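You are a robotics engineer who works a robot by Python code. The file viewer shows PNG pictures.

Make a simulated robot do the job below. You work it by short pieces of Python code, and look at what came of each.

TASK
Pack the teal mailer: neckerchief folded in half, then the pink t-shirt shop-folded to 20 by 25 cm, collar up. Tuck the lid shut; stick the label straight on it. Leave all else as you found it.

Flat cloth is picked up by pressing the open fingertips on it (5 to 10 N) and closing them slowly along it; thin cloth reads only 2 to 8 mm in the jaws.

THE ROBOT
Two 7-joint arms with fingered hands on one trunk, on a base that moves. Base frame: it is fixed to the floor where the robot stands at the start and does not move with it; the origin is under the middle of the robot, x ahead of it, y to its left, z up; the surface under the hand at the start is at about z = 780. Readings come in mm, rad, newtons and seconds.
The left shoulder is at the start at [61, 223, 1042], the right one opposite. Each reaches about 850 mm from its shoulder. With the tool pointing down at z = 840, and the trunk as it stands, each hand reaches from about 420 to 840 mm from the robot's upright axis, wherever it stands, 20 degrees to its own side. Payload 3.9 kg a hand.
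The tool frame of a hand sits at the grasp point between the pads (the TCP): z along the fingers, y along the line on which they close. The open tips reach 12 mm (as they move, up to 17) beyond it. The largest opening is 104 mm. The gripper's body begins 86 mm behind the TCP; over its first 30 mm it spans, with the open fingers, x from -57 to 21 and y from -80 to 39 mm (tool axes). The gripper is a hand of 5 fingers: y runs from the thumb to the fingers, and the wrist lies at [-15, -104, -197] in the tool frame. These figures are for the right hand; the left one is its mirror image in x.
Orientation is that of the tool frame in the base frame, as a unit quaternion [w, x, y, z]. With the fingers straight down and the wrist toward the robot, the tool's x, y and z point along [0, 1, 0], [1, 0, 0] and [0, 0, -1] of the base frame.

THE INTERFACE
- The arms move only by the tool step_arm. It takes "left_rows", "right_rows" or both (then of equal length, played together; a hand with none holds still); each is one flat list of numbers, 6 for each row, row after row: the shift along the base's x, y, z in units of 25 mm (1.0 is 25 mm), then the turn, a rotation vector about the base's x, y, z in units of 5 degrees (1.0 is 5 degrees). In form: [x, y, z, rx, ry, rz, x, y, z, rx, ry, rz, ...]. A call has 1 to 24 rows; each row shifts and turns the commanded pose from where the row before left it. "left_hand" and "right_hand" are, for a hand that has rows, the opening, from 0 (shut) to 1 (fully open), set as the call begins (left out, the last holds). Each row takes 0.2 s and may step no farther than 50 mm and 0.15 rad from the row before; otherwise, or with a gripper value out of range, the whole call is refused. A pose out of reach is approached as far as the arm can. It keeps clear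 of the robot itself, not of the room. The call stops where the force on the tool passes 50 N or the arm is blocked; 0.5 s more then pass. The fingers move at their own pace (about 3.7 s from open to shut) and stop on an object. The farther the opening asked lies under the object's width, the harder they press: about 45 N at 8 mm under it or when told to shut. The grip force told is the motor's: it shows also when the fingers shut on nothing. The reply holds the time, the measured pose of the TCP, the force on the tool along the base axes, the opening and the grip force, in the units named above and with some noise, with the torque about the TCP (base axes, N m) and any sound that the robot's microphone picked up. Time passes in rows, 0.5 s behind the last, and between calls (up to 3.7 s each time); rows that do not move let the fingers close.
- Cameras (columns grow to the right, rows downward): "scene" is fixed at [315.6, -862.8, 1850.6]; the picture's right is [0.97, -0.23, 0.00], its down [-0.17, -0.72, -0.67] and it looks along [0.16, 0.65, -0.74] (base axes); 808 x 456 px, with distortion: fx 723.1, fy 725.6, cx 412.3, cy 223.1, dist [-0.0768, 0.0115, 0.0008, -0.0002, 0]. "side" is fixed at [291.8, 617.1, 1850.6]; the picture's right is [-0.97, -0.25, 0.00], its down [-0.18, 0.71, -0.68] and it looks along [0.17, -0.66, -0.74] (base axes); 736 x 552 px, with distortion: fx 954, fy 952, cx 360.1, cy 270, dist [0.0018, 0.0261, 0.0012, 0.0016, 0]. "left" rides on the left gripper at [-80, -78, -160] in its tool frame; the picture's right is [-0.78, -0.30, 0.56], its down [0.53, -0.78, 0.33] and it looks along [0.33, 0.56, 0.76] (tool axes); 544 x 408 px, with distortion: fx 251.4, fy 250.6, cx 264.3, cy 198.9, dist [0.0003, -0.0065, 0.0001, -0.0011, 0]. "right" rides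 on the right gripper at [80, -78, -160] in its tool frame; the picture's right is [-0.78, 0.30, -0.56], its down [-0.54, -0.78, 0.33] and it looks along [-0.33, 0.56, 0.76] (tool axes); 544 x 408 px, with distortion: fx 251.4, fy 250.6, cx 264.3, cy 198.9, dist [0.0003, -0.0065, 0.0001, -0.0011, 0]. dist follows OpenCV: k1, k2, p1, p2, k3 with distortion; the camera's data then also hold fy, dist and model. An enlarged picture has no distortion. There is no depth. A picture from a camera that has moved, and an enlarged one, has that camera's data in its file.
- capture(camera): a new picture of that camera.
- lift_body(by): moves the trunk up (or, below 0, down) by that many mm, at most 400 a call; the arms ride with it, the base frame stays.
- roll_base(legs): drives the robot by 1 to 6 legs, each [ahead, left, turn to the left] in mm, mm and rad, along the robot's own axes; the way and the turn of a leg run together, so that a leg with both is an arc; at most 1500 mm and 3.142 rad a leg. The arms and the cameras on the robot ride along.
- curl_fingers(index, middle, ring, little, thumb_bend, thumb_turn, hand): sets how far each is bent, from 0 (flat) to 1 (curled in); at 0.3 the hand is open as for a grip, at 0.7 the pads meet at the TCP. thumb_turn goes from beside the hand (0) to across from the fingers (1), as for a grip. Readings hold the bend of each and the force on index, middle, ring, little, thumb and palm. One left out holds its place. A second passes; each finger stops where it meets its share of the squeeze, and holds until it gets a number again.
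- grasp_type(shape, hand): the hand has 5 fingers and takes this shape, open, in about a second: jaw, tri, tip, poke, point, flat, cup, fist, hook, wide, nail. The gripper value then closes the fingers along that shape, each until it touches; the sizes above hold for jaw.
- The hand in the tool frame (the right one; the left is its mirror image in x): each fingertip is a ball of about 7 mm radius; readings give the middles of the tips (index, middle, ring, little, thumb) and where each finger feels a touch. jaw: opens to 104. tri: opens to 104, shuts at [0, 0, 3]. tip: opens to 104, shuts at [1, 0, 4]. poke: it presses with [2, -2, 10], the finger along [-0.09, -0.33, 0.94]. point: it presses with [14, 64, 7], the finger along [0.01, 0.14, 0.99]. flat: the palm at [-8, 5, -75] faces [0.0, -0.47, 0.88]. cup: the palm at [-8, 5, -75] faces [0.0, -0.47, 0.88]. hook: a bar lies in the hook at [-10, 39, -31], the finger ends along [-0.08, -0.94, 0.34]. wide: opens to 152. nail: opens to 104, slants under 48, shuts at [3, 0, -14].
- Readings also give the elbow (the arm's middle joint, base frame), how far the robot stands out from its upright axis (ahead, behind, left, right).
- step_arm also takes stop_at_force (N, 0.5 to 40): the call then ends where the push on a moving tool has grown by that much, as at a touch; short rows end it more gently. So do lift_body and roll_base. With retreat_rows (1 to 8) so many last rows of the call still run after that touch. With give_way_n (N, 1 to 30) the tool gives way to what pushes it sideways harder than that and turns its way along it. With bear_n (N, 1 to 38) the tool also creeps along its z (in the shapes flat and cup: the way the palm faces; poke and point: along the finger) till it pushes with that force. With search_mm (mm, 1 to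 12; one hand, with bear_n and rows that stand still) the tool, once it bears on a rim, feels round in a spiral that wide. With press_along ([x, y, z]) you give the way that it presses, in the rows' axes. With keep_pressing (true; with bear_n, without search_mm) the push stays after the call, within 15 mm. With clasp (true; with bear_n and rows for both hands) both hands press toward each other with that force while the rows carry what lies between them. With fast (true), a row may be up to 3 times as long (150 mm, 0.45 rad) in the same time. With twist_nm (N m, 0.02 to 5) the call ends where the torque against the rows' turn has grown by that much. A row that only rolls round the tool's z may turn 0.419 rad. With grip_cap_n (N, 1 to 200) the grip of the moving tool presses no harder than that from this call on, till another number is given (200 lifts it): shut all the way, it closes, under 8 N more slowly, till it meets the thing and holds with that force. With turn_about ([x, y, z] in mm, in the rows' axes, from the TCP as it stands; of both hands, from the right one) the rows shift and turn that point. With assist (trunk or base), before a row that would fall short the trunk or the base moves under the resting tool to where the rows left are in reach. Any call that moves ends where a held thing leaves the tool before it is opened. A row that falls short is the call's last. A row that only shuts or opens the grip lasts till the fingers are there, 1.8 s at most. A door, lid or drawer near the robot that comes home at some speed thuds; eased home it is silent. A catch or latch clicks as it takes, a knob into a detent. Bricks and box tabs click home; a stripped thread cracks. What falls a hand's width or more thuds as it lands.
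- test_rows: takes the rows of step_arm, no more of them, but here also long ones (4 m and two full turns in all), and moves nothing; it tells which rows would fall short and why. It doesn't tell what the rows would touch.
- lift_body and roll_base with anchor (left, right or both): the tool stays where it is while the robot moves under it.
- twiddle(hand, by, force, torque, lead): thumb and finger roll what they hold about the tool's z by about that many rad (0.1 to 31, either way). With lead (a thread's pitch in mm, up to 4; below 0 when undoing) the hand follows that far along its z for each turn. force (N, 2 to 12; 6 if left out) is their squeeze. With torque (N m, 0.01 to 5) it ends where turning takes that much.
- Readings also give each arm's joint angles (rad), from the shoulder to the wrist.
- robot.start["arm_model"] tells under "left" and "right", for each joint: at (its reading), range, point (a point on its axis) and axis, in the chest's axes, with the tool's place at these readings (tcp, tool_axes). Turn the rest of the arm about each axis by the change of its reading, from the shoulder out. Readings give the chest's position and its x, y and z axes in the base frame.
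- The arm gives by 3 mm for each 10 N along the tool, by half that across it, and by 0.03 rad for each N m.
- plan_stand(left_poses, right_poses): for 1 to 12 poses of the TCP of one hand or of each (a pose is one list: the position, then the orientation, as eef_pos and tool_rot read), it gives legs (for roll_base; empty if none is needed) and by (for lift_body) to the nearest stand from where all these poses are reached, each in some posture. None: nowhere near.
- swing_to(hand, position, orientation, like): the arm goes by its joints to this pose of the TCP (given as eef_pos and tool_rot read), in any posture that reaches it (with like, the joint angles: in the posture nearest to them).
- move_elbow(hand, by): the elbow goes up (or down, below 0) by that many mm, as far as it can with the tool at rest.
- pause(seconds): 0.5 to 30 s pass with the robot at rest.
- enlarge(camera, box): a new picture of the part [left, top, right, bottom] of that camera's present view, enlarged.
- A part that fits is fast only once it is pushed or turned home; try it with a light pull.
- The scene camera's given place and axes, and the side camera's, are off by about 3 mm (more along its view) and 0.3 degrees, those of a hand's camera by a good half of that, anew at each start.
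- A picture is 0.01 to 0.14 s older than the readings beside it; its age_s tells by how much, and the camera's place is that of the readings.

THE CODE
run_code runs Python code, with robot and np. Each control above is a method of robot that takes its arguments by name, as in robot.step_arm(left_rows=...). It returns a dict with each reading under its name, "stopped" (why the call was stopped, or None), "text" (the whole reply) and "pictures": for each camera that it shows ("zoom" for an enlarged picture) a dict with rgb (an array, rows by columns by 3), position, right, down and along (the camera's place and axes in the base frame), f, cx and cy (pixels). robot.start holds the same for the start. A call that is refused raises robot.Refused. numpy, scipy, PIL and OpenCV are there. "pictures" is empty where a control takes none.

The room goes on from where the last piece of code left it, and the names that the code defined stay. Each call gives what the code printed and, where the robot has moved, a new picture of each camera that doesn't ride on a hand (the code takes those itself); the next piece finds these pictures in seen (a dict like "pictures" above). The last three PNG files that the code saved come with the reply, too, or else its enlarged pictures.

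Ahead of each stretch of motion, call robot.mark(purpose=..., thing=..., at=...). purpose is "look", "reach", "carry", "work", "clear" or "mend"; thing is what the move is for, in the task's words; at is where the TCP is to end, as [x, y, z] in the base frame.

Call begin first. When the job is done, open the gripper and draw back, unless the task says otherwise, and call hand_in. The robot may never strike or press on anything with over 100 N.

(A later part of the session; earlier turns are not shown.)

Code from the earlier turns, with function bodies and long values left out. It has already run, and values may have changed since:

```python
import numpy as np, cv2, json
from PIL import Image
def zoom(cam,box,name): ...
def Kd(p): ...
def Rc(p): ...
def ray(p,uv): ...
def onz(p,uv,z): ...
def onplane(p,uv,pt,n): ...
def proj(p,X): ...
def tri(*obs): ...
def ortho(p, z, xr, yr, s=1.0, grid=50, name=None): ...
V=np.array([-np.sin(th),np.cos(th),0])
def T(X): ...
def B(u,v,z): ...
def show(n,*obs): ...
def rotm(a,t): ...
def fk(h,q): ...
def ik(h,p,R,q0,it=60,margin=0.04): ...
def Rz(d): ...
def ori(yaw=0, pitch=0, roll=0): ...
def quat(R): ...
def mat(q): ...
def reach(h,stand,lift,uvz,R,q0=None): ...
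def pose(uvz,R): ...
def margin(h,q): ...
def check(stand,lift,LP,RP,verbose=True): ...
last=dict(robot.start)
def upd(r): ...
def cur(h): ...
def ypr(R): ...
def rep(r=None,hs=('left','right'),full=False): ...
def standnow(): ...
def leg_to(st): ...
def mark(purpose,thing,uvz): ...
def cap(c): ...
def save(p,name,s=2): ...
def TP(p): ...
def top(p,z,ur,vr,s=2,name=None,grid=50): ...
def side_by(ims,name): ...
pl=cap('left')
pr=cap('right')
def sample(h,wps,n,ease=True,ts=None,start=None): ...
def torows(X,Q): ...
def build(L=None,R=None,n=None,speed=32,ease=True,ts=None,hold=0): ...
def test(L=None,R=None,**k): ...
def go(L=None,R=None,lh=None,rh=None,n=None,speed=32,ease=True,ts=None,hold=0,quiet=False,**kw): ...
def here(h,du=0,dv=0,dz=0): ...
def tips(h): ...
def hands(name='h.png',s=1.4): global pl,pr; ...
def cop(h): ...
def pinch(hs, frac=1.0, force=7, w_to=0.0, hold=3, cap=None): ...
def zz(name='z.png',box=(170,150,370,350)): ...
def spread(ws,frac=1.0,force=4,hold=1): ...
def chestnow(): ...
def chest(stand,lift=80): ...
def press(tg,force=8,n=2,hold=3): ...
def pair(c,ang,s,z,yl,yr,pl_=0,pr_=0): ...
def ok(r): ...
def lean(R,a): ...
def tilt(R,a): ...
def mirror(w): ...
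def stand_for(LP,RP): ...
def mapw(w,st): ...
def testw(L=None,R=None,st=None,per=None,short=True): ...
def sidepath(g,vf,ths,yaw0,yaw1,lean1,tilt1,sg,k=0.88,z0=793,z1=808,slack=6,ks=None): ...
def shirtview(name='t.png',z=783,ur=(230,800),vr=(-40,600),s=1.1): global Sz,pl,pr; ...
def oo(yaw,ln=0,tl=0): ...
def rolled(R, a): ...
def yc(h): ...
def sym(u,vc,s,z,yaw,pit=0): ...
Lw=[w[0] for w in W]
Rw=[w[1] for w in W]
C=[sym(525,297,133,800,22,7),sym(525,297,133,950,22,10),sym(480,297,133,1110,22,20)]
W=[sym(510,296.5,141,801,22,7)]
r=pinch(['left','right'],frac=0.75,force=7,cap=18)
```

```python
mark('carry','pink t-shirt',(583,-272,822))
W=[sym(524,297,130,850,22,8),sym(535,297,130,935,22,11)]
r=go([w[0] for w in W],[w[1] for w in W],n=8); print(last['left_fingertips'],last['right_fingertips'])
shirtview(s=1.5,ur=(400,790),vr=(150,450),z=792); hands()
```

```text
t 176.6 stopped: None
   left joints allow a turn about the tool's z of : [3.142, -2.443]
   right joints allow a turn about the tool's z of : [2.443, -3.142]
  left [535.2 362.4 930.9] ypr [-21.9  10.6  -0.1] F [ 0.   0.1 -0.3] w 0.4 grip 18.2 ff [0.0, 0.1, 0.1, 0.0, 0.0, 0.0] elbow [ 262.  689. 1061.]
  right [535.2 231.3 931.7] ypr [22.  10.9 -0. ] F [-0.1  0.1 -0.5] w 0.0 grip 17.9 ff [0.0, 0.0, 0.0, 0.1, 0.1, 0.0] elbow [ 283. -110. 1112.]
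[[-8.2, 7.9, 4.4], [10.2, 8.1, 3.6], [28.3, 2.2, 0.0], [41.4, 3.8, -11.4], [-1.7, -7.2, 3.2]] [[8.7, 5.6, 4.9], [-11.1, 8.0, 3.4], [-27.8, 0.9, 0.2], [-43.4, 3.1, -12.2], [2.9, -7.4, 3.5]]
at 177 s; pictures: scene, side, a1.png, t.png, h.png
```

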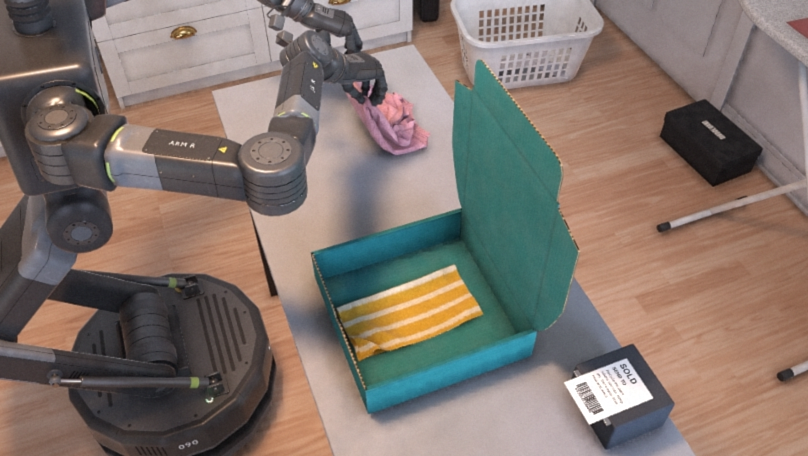

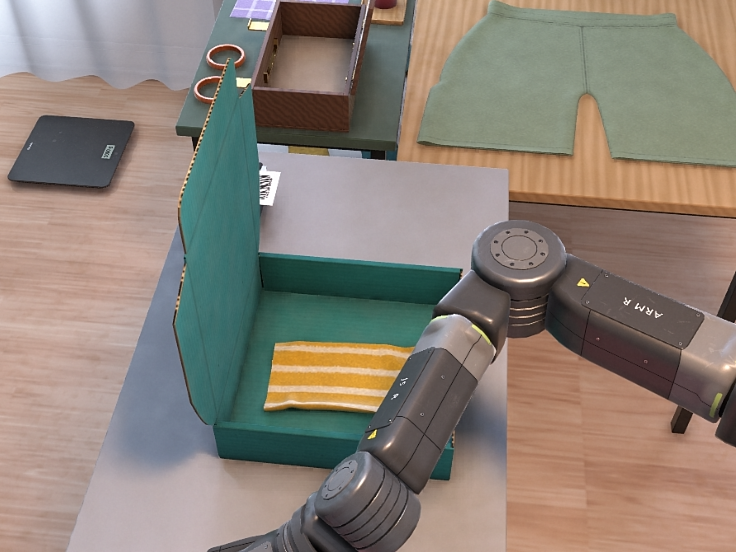

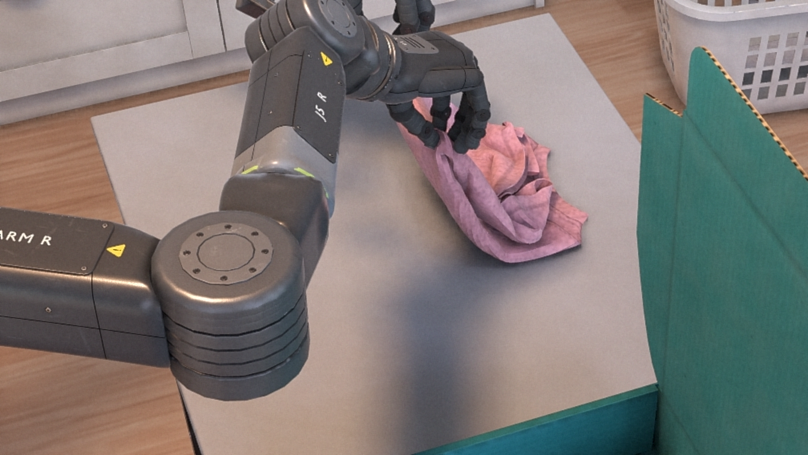

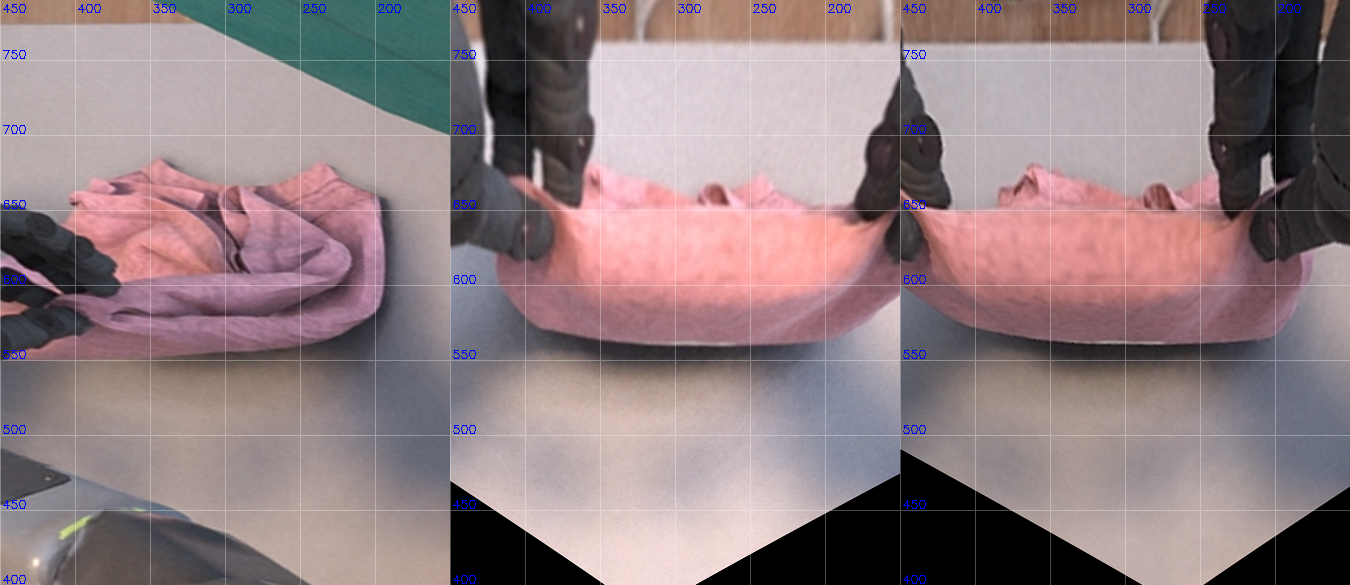

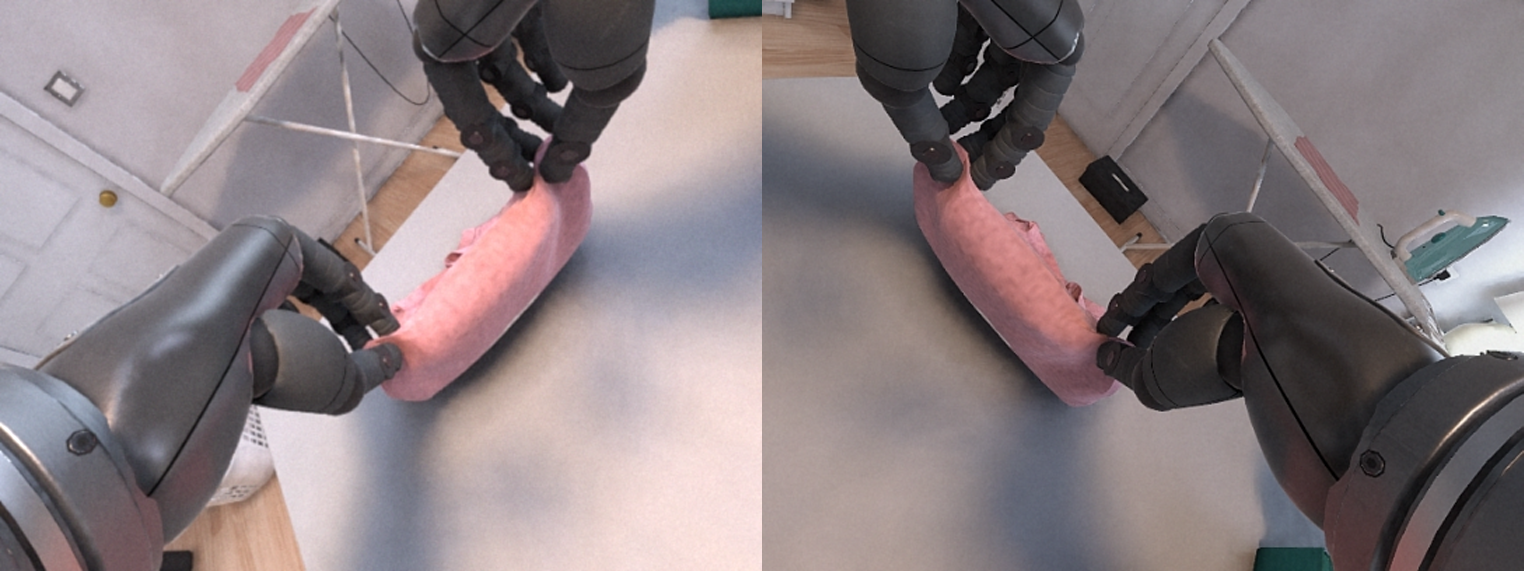

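```python
W=[sym(540,297,130,1020,22,14),sym(505,290,130,1095,22,18),sym(470,280,130,1122,22,20)]
Lw=[w[0] for w in W];Rw=[w[1] for w in W]
if ok(test(Lw,Rw)): r=go(Lw,Rw,n=11); print(last['left_fingertips'],last['right_fingertips'])
Sz=zoom('scene',[260,10,480,200],'a1.png'); hands(); za,zb=zz(box=(190,150,400,330));
```

```text
rows 8 | every row is in reach
left fingertips at the last pose, as now bent (base frame): [[425.0, 395.0, 1120.0], [428.0, 413.0, 1122.0], [426.0, 432.0, 1123.0], [428.0, 446.0, 1135.0], [412.0, 405.0, 1117.0]]
right fingertips at the last pose, as now bent (base frame): [[438.0, 288.0, 1119.0], [449.0, 271.0, 1121.0], [451.0, 253.0, 1122.0], [456.0, 238.0, 1134.0], [429.0, 276.0, 1116.0]]
t 179.4 stopped: None
   left joints allow a turn about the tool's z of : [3.491, -2.269]
   right joints allow a turn about the tool's z of : [2.269, -3.491]
  left [ 470.   345.3 1121.5] ypr [-21.9  19.7   0.2] F [-0.1  0.1 -0.8] w 0.4 grip 18.3 ff [0.0, 0.0, 0.1, 0.0, 0.0, 0.1] elbow [ 267.  691. 1149.]
  right [ 469.7  214.3 1121. ] ypr [21.8 19.6  0.1] F [-0.1  0.1 -0.4] w 0.0 grip 18.2 ff [0.0, 0.1, 0.0, 0.0, 0.1, 0.1] elbow [ 251. -144. 1193.]
[[-8.2, 7.9, 4.4], [10.2, 8.1, 3.6], [28.3, 2.2, 0.0], [41.4, 3.8, -11.4], [-1.9, -5.8, 3.4]] [[8.7, 5.6, 4.9], [-11.1, 8.0, 3.4], [-27.8, 0.9, 0.2], [-43.4, 3.1, -12.2], [2.9, -7.4, 3.5]]
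a1.png (455, 808, 3) 1717.8 505.6 509.9
at 181 s; pictures: scene, side, a1.png, h.png, z.png
```

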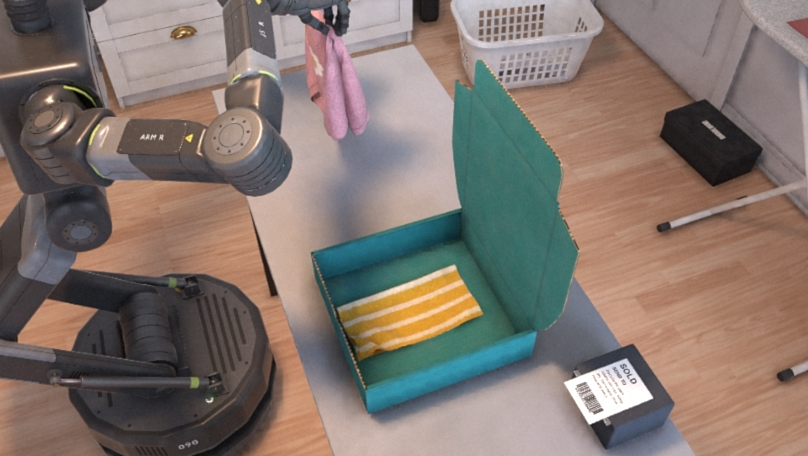

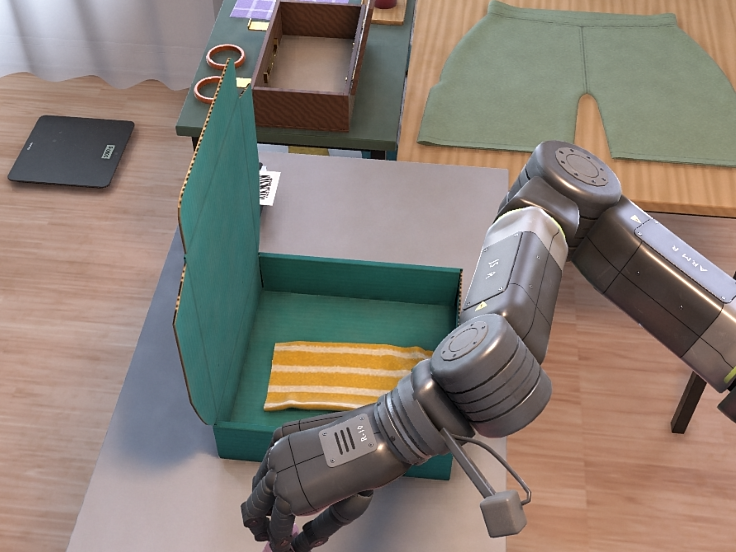

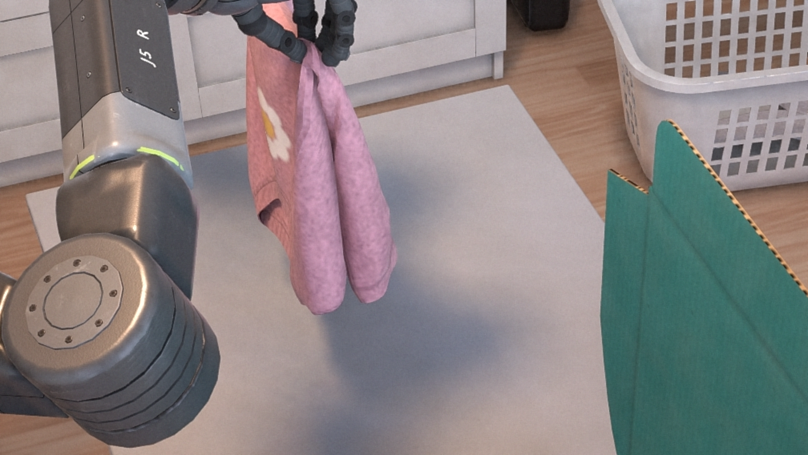

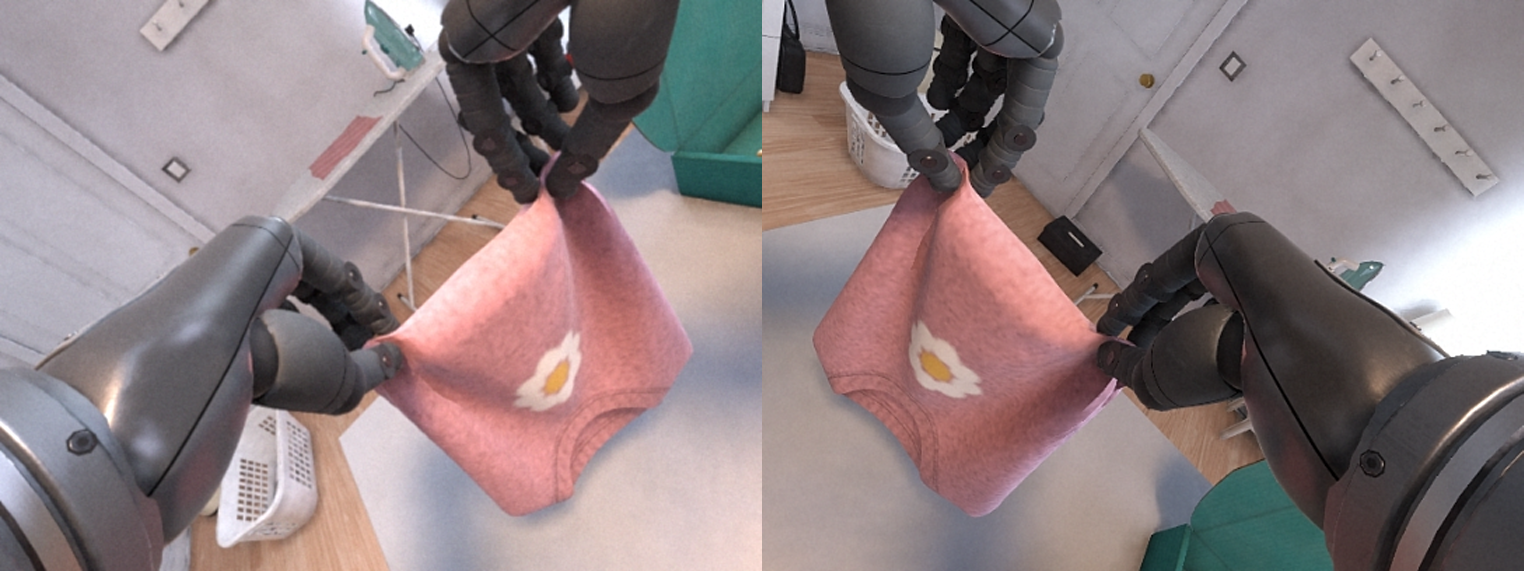

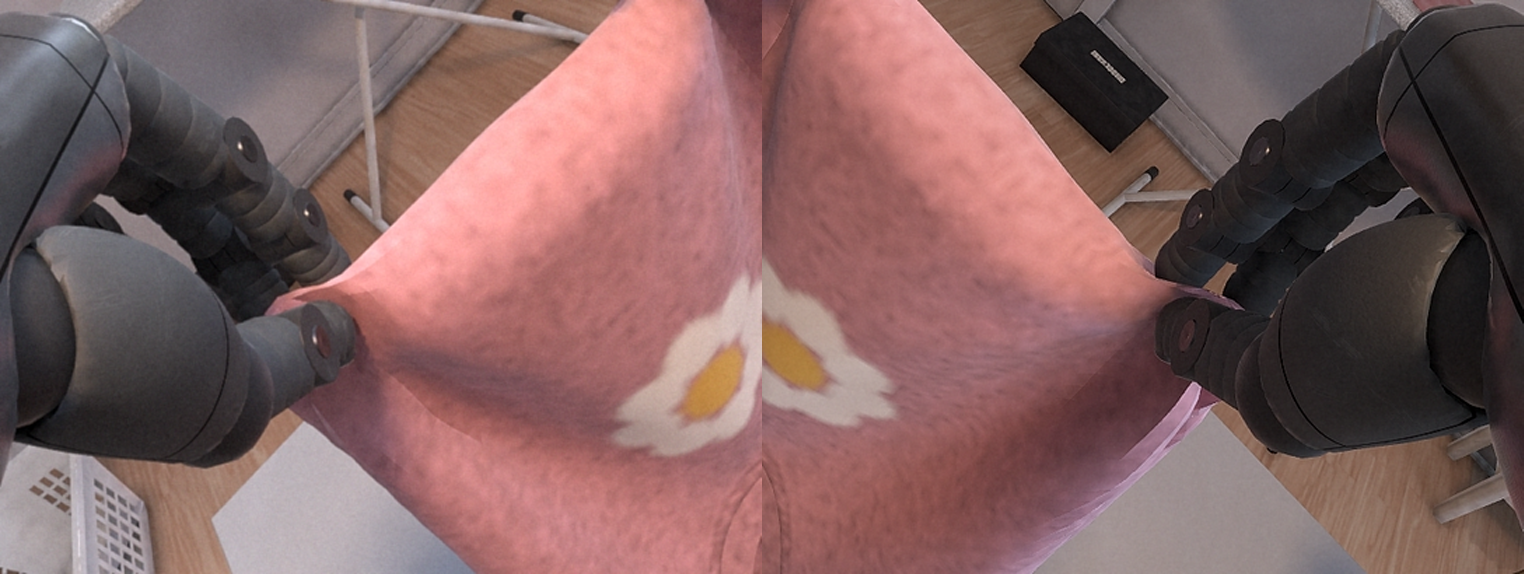

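```python
print(standnow())
print(cur('left'),cur('right'))
```

```text
(np.float64(-33.4), np.float64(283.0), np.float64(-0.0))
(array([ 418.8,  405.9, 1121.5]), array([[ 0.24291012,  0.9127103 ,  0.32856443],
       [ 0.97004108, -0.22990094, -0.07852295],
       [ 0.00386857,  0.33779502, -0.94121175]])) (array([ 436.3,  276.1, 1121. ]), array([[-0.49404874,  0.8191647 ,  0.29135037],
       [ 0.86943197,  0.46472151,  0.16769609],
       [ 0.00197393,  0.33615937, -0.94180305]]))
at 181 s; pictures: none, as the robot has not moved
```

```python
ps=cap('scene'); pd=cap('side')
Image.fromarray(ps['rgb']).resize((1616,912),Image.BICUBIC).save('a.png')
Image.fromarray(pd['rgb']).resize((1104,828),Image.BICUBIC).save('b.png')
hands('c.png')
```

```text
at 183 s; pictures: a.png, b.png, c.png
```

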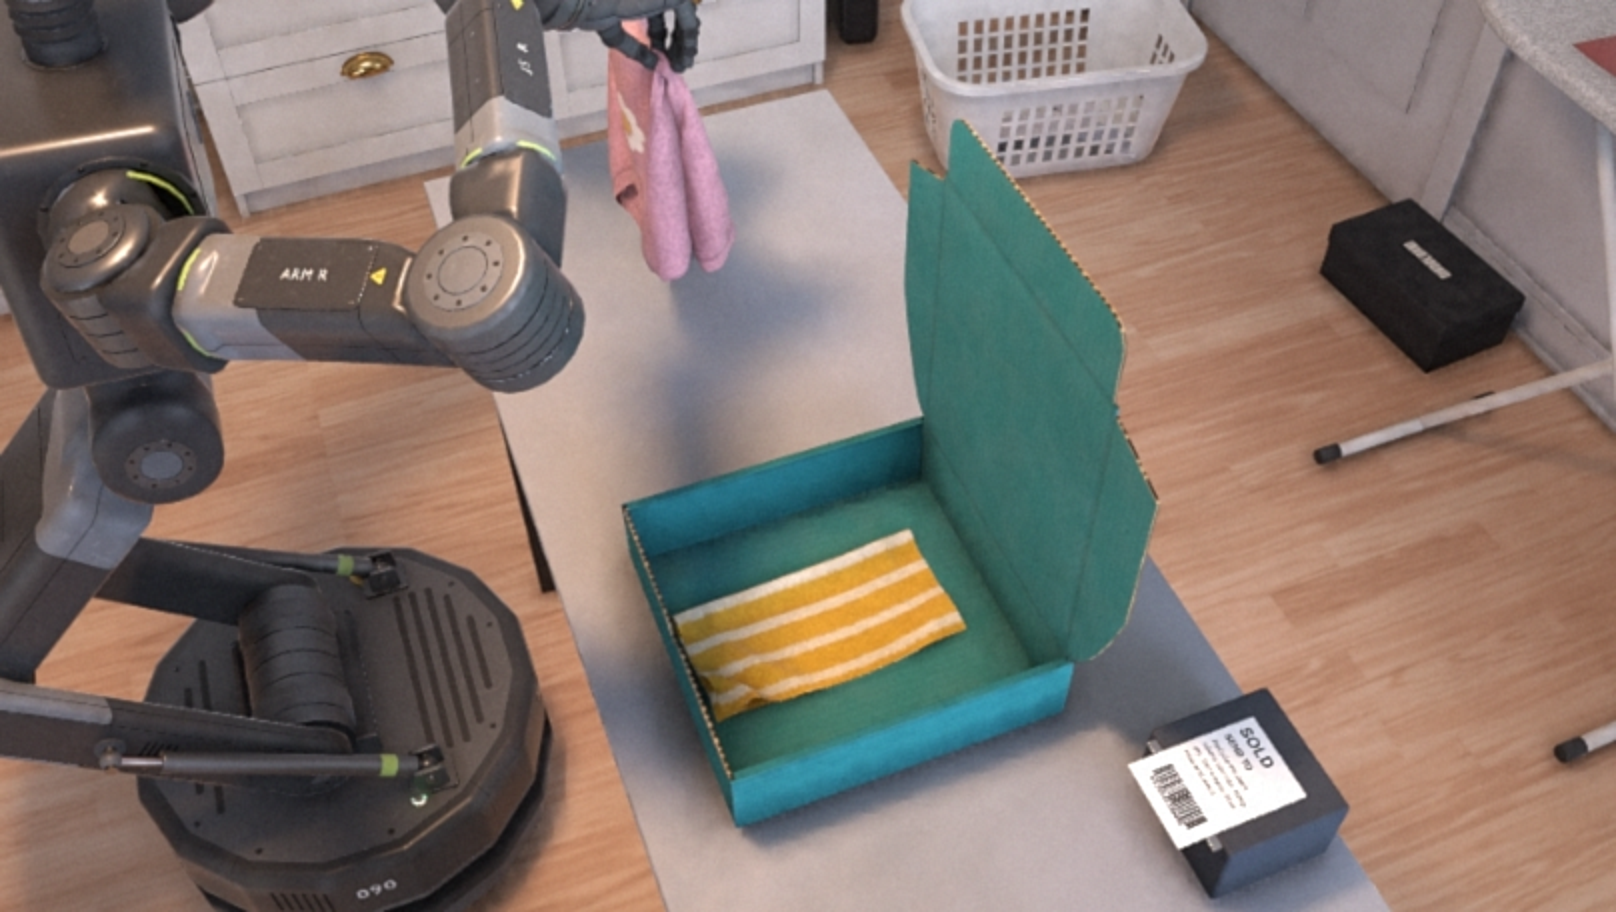

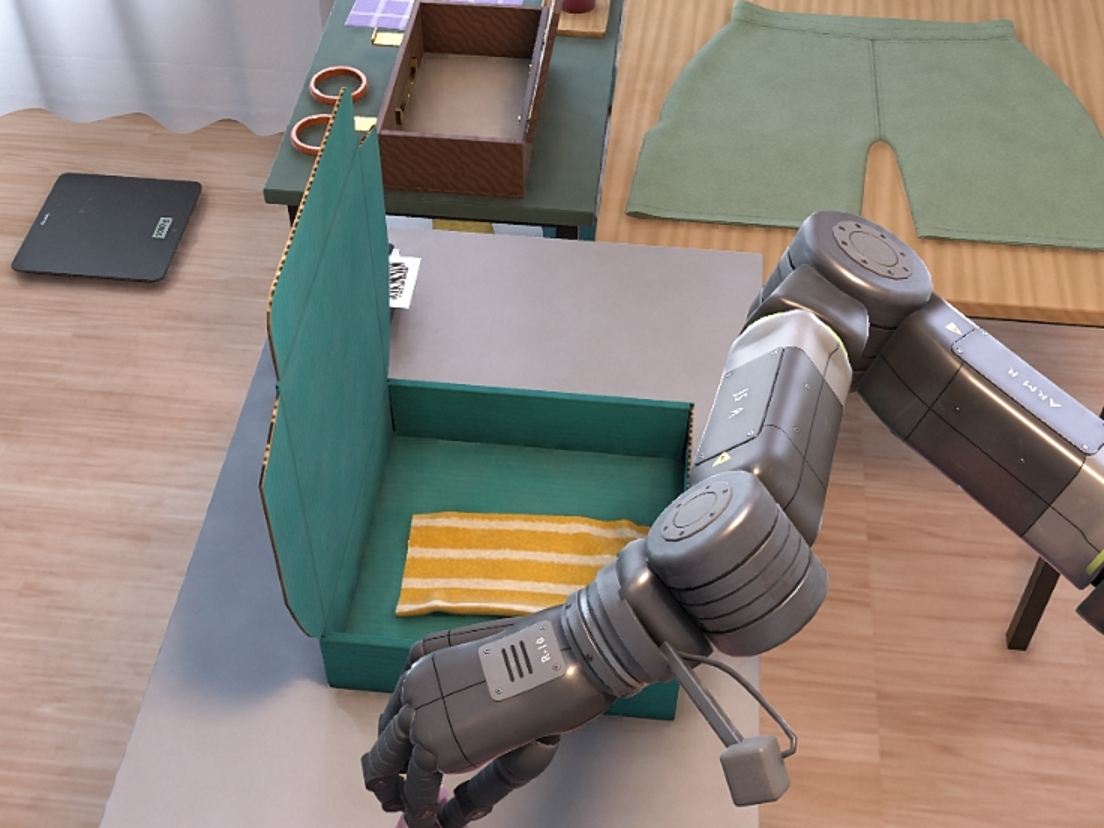

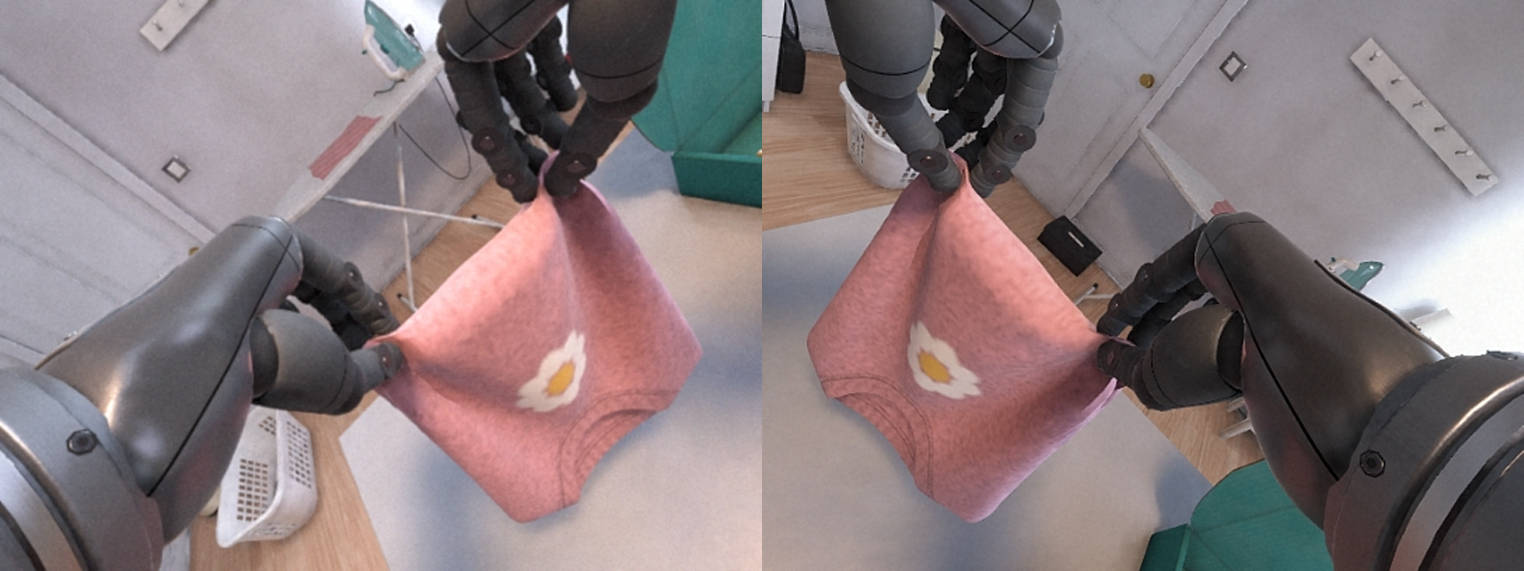

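```python
s=1.4
show('cornerL',(pl,(527/s,520/s)),(pr,(46/s,345/s)))
show('cornerR',(pl,(702/s,352/s)),(pr,(213/s,520/s)))
show('collarL',(pl,(565/s,505/s)),(pr,(66/s,395/s)))
show('collarR',(pl,(670/s,405/s)),(pr,(173/s,497/s)))
show('daisy',(pl,(561/s,378/s)),(pr,((933-762)/s,367/s)))
for nm,uv in (('a',(670/2,278/2)),('b',(712/2,270/2)),('c',(733/2,235/2))):
    for v in (180,): print(nm,T(onplane(ps,uv,B(470,v,900),V)))
z=zoom('scene',[270,0,410,160],'z.png')
```

```text
cornerL [390.2 437.  896.1] table [445.9 380.  896.1] [0.4, 0.4]
cornerR [416.6 237.5 887.1] table [445.  178.8 887.1] [2.5, 2.5]
collarL [404.8 413.6 821.3] table [457.2 354.8 821.3] [0.8, 0.8]
collarR [429.4 272.  804.2] table [462.3 211.2 804.2] [3.4, 3.4]
daisy [ 401.1  342.  1015.2] table [ 443.8  284.4 1015.2] [0.3, 0.3]
a [450.9 180.  893.3]
b [495.  180.  889.8]
c [519.3 180.  927.9]
z.png (455, 808, 3) 2033.3 609.3 632.0
at 183 s; pictures: z.png
```

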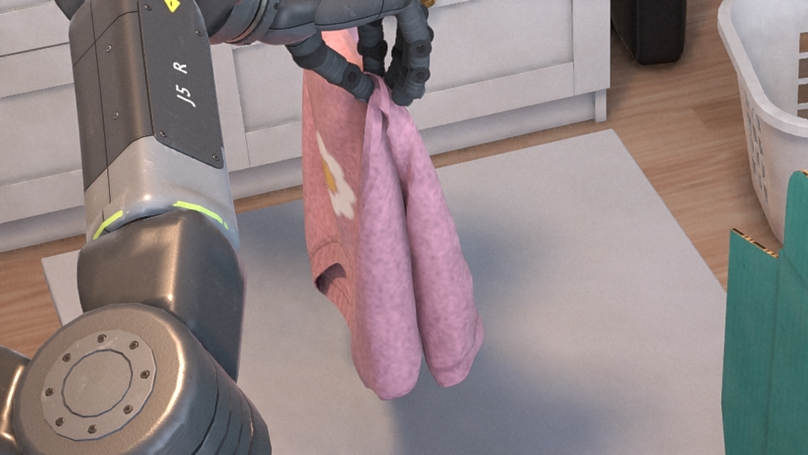

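```python
a=robot.enlarge(camera='left',box=[330,220,530,390])['pictures']['zoom']; b=robot.enlarge(camera='right',box=[10,220,210,390])['pictures']['zoom']
side_by([cv2.resize(x['rgb'],None,fx=1.4,fy=1.4,interpolation=cv2.INTER_CUBIC) for x in(a,b)],'z2.png')
print(a['rgb'].shape)
for X in [(446,380,896),(445,179,887),(457,355,821),(462,211,804),(450,340,880),(450,220,880),(443.8,284.4,1015)]:
    print(X,proj(z,B(*X)).round(),(proj(a,B(*X))*1.4).round(),(proj(b,B(*X))*1.4+[762,0]).round())
```

```text
(410, 544, 3)
(446, 380, 896) [[308. 235.]] [[195. 499.]] [[891.  89.]]
(445, 179, 887) [[385. 405.]] [[603. 100.]] [[1281.  509.]]
(457, 355, 821) [[340. 327.]] [[288. 468.]] [[941. 206.]]
(462, 211, 804) [[403. 457.]] [[528. 223.]] [[1185.  457.]]
(450, 340, 880) [[330. 280.]] [[280. 419.]] [[975. 183.]]
(450, 220, 880) [[375. 376.]] [[510. 183.]] [[1206.  420.]]
(443.8, 284.4, 1015) [[323. 174.]] [[275. 165.]] [[1188.  141.]]
at 183 s; pictures: z2.png
```

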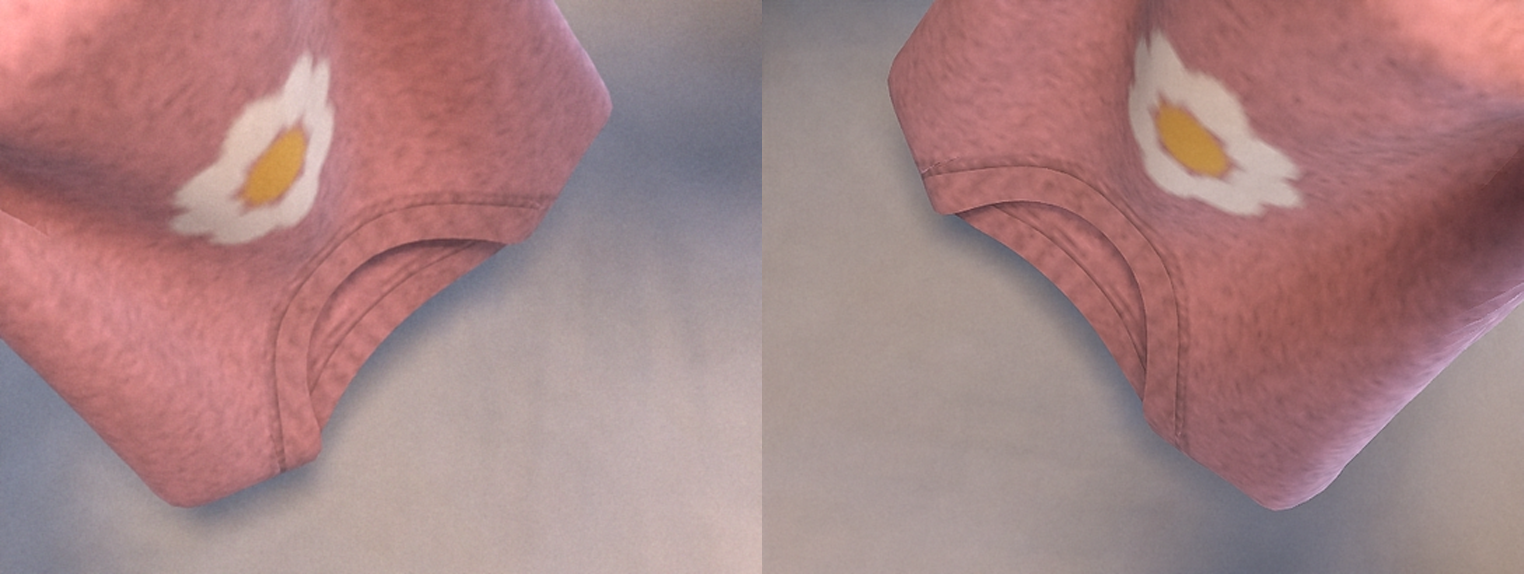

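```python
s=1.4
def ab(n,p,q): return show(n,(a,(p[0]/s,p[1]/s)),(b,((q[0]-762)/s,q[1]/s)))
ab('seamL',(277,473),(922,173)); ab('neckL',(320,455),(940,212)); ab('seamR',(553,197),(1186,452)); ab('neckR',(522,241),(1147,416))
ab('cornerL',(180,506),(889,80)); ab('cornerR',(612,108),(1280,510))
```

```text
seamL [389.6 411.1 875.3] table [441.8 354.4 875.3] [0.7, 0.7]
neckL [387.  394.8 876. ] table [437.  338.6 876. ] [1.2, 1.2]
seamR [403.7 274.9 884.6] table [437.3 217.6 884.6] [0.5, 0.5]
neckR [400.  293.2 883.5] table [436.1 236.2 883.5] [1.3, 1.3]
cornerL [395.5 446.4 882.4] table [452.4 388.6 882.4] [0.1, 0.1]
cornerR [415.9 237.3 883.4] table [444.3 178.7 883.4] [1.6, 1.6]
at 183 s; pictures: none, as the robot has not moved
```

```python
vc=-207
path=[sym(392,vc,130,1075,22,18),sym(338,vc,130,1040,22,15),sym(346,vc,130,1022,22,15),sym(386,vc,130,1002,22,15),sym(480,vc,130,915,22,19),sym(586,vc,130,818,22,27)]
LP=[p[0] for p in path]; RP=[p[1] for p in path]
for su in (-70,-100,-130):
    print(su); testw(LP,RP,(su,vc,0))
print({k:v for k,v in last.items() if 'stands' in k or 'chest' in k or 'out' in k})
print(list(last.keys()))
```

```text
-70
per 4 | every row is in reach
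-100
per 4 | every row is in reach
-130
per 4 | every row is in reach
{'stands out': [540.0, 400.0, 480.0, 490.0], 'chest position': [-76.7, 272.3, 1131.7], 'chest axes': [[0.9875, 0.1373, -0.0777], [-0.1377, 0.9905, 0.0001], [0.077, 0.0106, 0.997]], "left joints allow a turn about the tool's z of": [3.491, -2.269], "right joints allow a turn about the tool's z of": [2.269, -3.491], 'right hand out of reach, approached as far as the arm can': 'row 21 (row 21: joint 2 at its end (1 is at the shoulder); short by 9.0 mm and 0.017 rad)'}
['stopped', 'text', 'time_s', 'left_eef_pos', 'left_tool_rot', 'left_force', 'left_wrist_torque', 'left_width', 'left_finger_force', 'left_shape', 'left_bend', 'left_finger forces', 'left_fingertips', 'left_joint angles', 'left_elbow', 'right_eef_pos', 'right_tool_rot', 'right_force', 'right_wrist_torque', 'right_width', 'right_finger_force', 'right_shape', 'right_bend', 'right_finger forces', 'right_fingertips', 'right_joint angles', 'right_elbow', 'trunk travel left (down, up)', 'robot x, y, heading', 'stands out', 'chest position', 'chest axes', 'pictures', 'arm_model', "left joints allow a turn about the tool's z of", "right joints allow a turn about the tool's z of", 'left_mean force', 'left_touch', 'right_mean force', 'right_touch', 'right hand out of reach, approached as far as the arm can', 'stopped in row 5 (right hand)', 'stopped in row 4 (right hand)']
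at 183 s; pictures: scene, side
```

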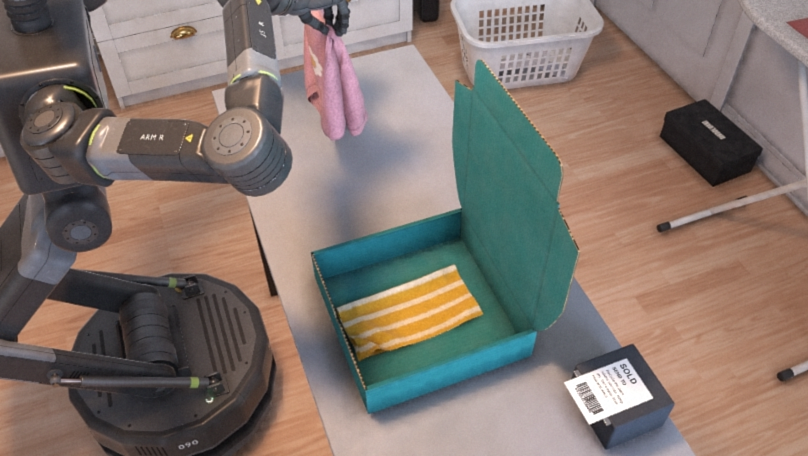

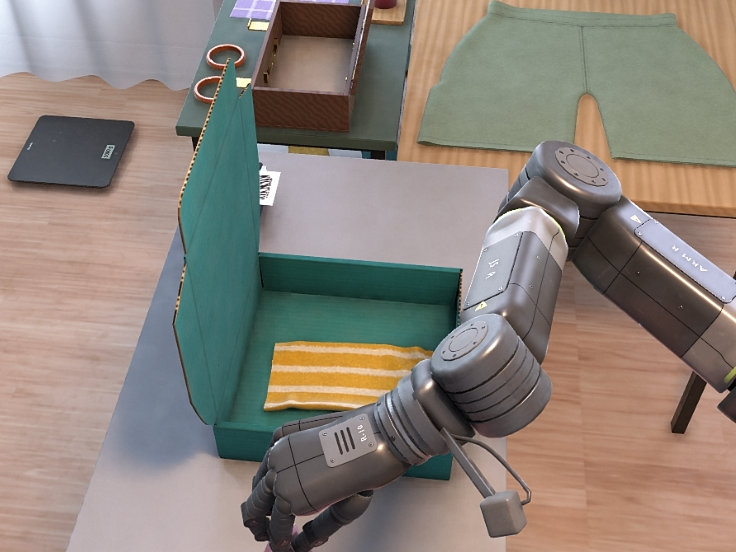

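```python
mark('carry','pink t-shirt',(586,vc,818))
leg=leg_to((-85,vc,0)); print(leg)
r=upd(robot.roll_base(legs=[leg])); rep(r); print(standnow())
hands('c.png')
```

```text
[-51.55864546096655, -489.9554171155528, 0.00013568165555769007]
t 185.9 stopped: None
  left [ 419.2 -131.9 1122.2] ypr [-21.6  20.1   0. ] F [-0.6  0.4 -0.7] w 0.4 grip 17.2 ff [0.0, 0.0, 0.1, 0.1, 0.0, 0.0] elbow [ 214.  212. 1149.]
  right [ 420.2 -262.7 1121.6] ypr [22.1 19.9 -0.2] F [-0.1 -0.2 -0.5] w 0.0 grip 17.7 ff [0.1, 0.0, 0.1, 0.0, 0.0, 0.0] elbow [ 203. -624. 1193.]
(np.float64(-80.9), np.float64(-201.2), np.float64(0.5))
at 186 s; pictures: scene, side, c.png
```

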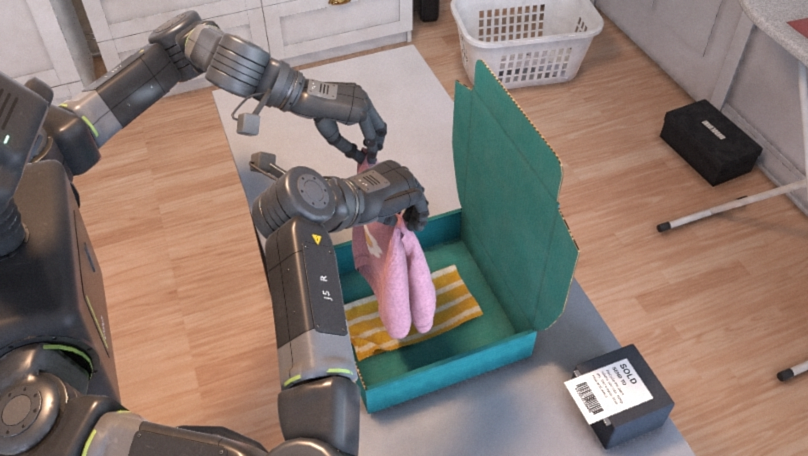

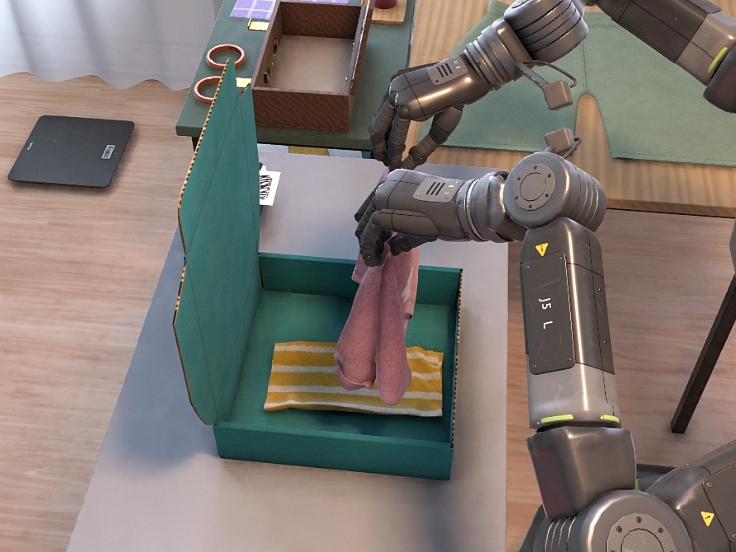

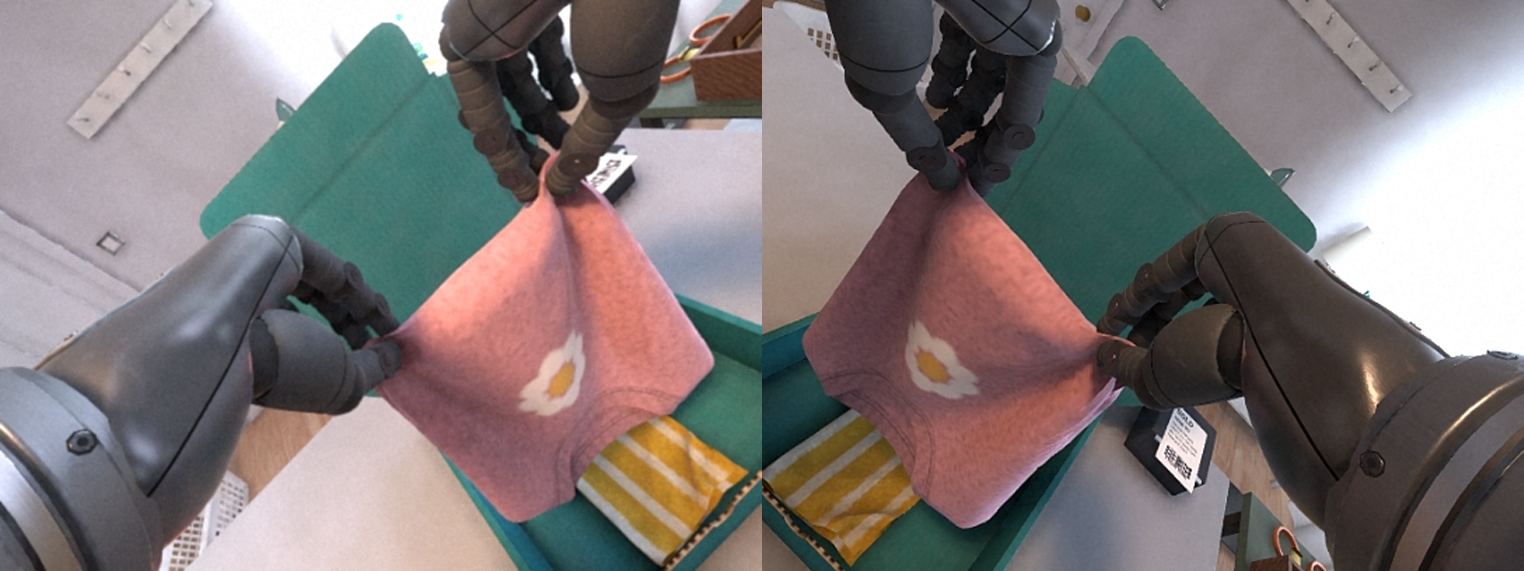

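```python
def boxlines():
    L=[]
    for z_ in (859,):
        L+= [((330,-356,z_),(330,-58,z_)),((330,-346,z_),(620,-346,z_)),((330,-69,z_),(620,-69,z_)),((330,-356,z_),(620,-356,z_)),((330,-58,z_),(620,-58,z_))]
    L+=[((624,-345,859),(624,-345,1145)),((624,-69,859),(624,-69,1145)),((624,-345,1145),(624,-69,1145)),((624,-326,1211),(624,-83,1211))]
    return L
def over(p,L,s=2,col=(255,0,0)):
    im=cv2.resize(p['rgb'],None,fx=s,fy=s,interpolation=cv2.INTER_CUBIC).copy()
    for a_,b_ in L:
        P=np.array([B(*(np.array(a_)*(1-t)+np.array(b_)*t)) for t in np.linspace(0,1,25)])
        dep=(P-np.array(p['position']))@np.array(p['along'])
        uv=proj(p,P)
        for q,d in zip(uv,dep):
            if d>20 and abs(q).max()<3000: cv2.circle(im,(int(round((q[0]+.5)*s-.5)),int(round((q[1]+.5)*s-.5))),1,col,-1)
    return im
side_by([over(pl,boxlines(),1.6),over(pr,boxlines(),1.6)],'c.png')
```

```text
at 186 s; pictures: c.png
```

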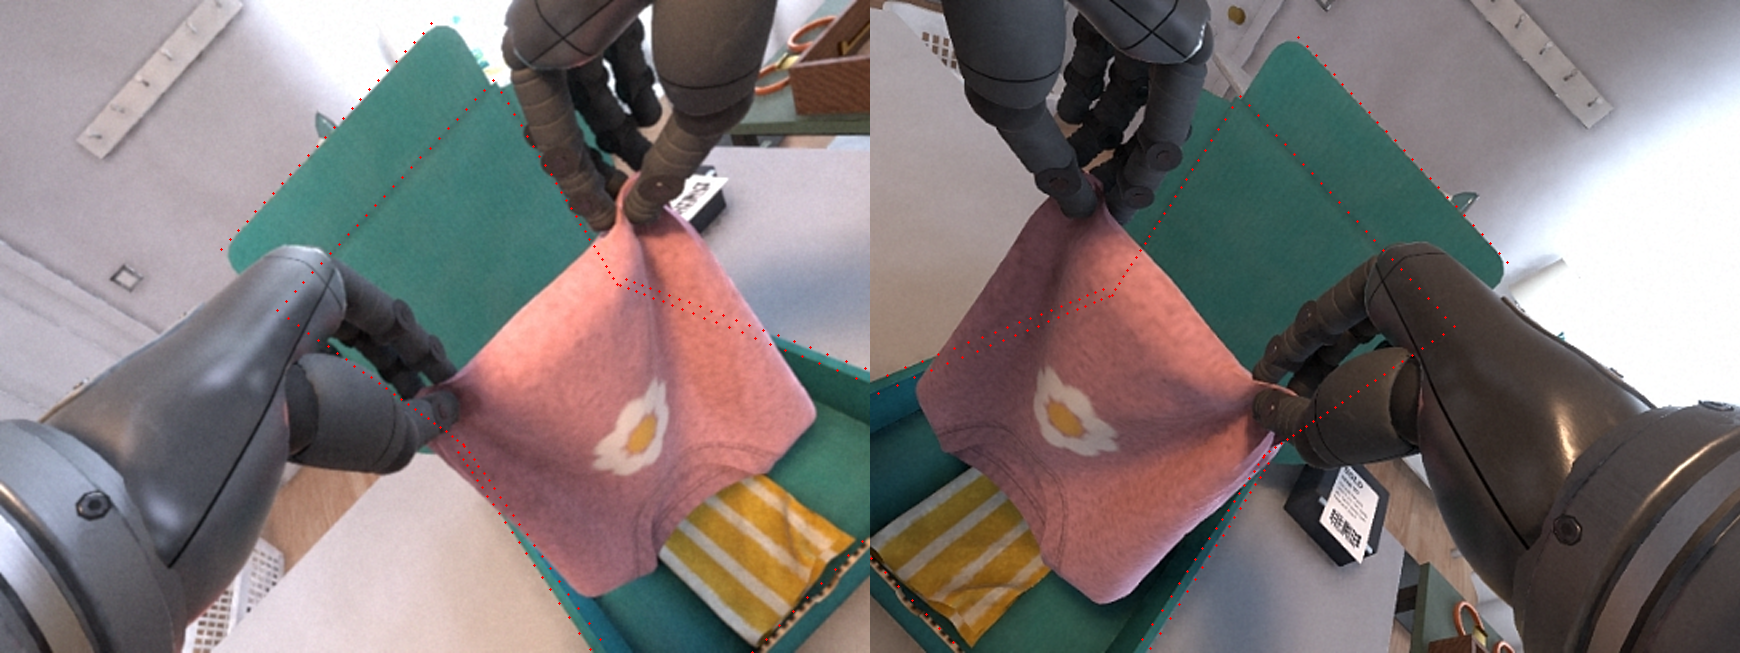

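```python
vc=-209
path=[sym(395,vc,130,1070,22,18),sym(338,vc,130,1040,22,15)]
LP=[p[0] for p in path]; RP=[p[1] for p in path]
if ok(test(LP,RP)):
    go(LP,RP,speed=14)
hands('c.png')
zs=zoom('side',[200,200,520,500],'z.png')
```

```text
rows 4 | every row is in reach
left fingertips at the last pose, as now bent (base frame): [[361.0, -108.0, 1037.0], [365.0, -91.0, 1039.0], [363.0, -72.0, 1040.0], [365.0, -58.0, 1053.0], [349.0, -99.0, 1035.0]]
right fingertips at the last pose, as now bent (base frame): [[373.0, -216.0, 1037.0], [385.0, -232.0, 1039.0], [387.0, -251.0, 1040.0], [393.0, -265.0, 1052.0], [365.0, -229.0, 1035.0]]
t 189.7 stopped: None
   left joints allow a turn about the tool's z of : [4.014, -1.745]
   right joints allow a turn about the tool's z of : [1.745, -4.014]
  left [ 338.2 -145.6 1039.7] ypr [-21.9  15.    0.1] F [ 0.   0.2 -0.3] w 0.4 grip 17.9 ff [0.0, 0.1, 0.0, 0.0, 0.0, 0.1] elbow [ 212.  215. 1118.]
  right [ 338.  -276.1 1039.7] ypr [22.  14.9 -0. ] F [-0.3  0.  -0.5] w 0.0 grip 18.3 ff [0.1, 0.0, 0.1, 0.0, 0.0, 0.0] elbow [ 189. -647. 1164.]
z.png (550, 736, 3) 1746.8 368.4 128.5
at 191 s; pictures: scene, side, c.png, z.png
```

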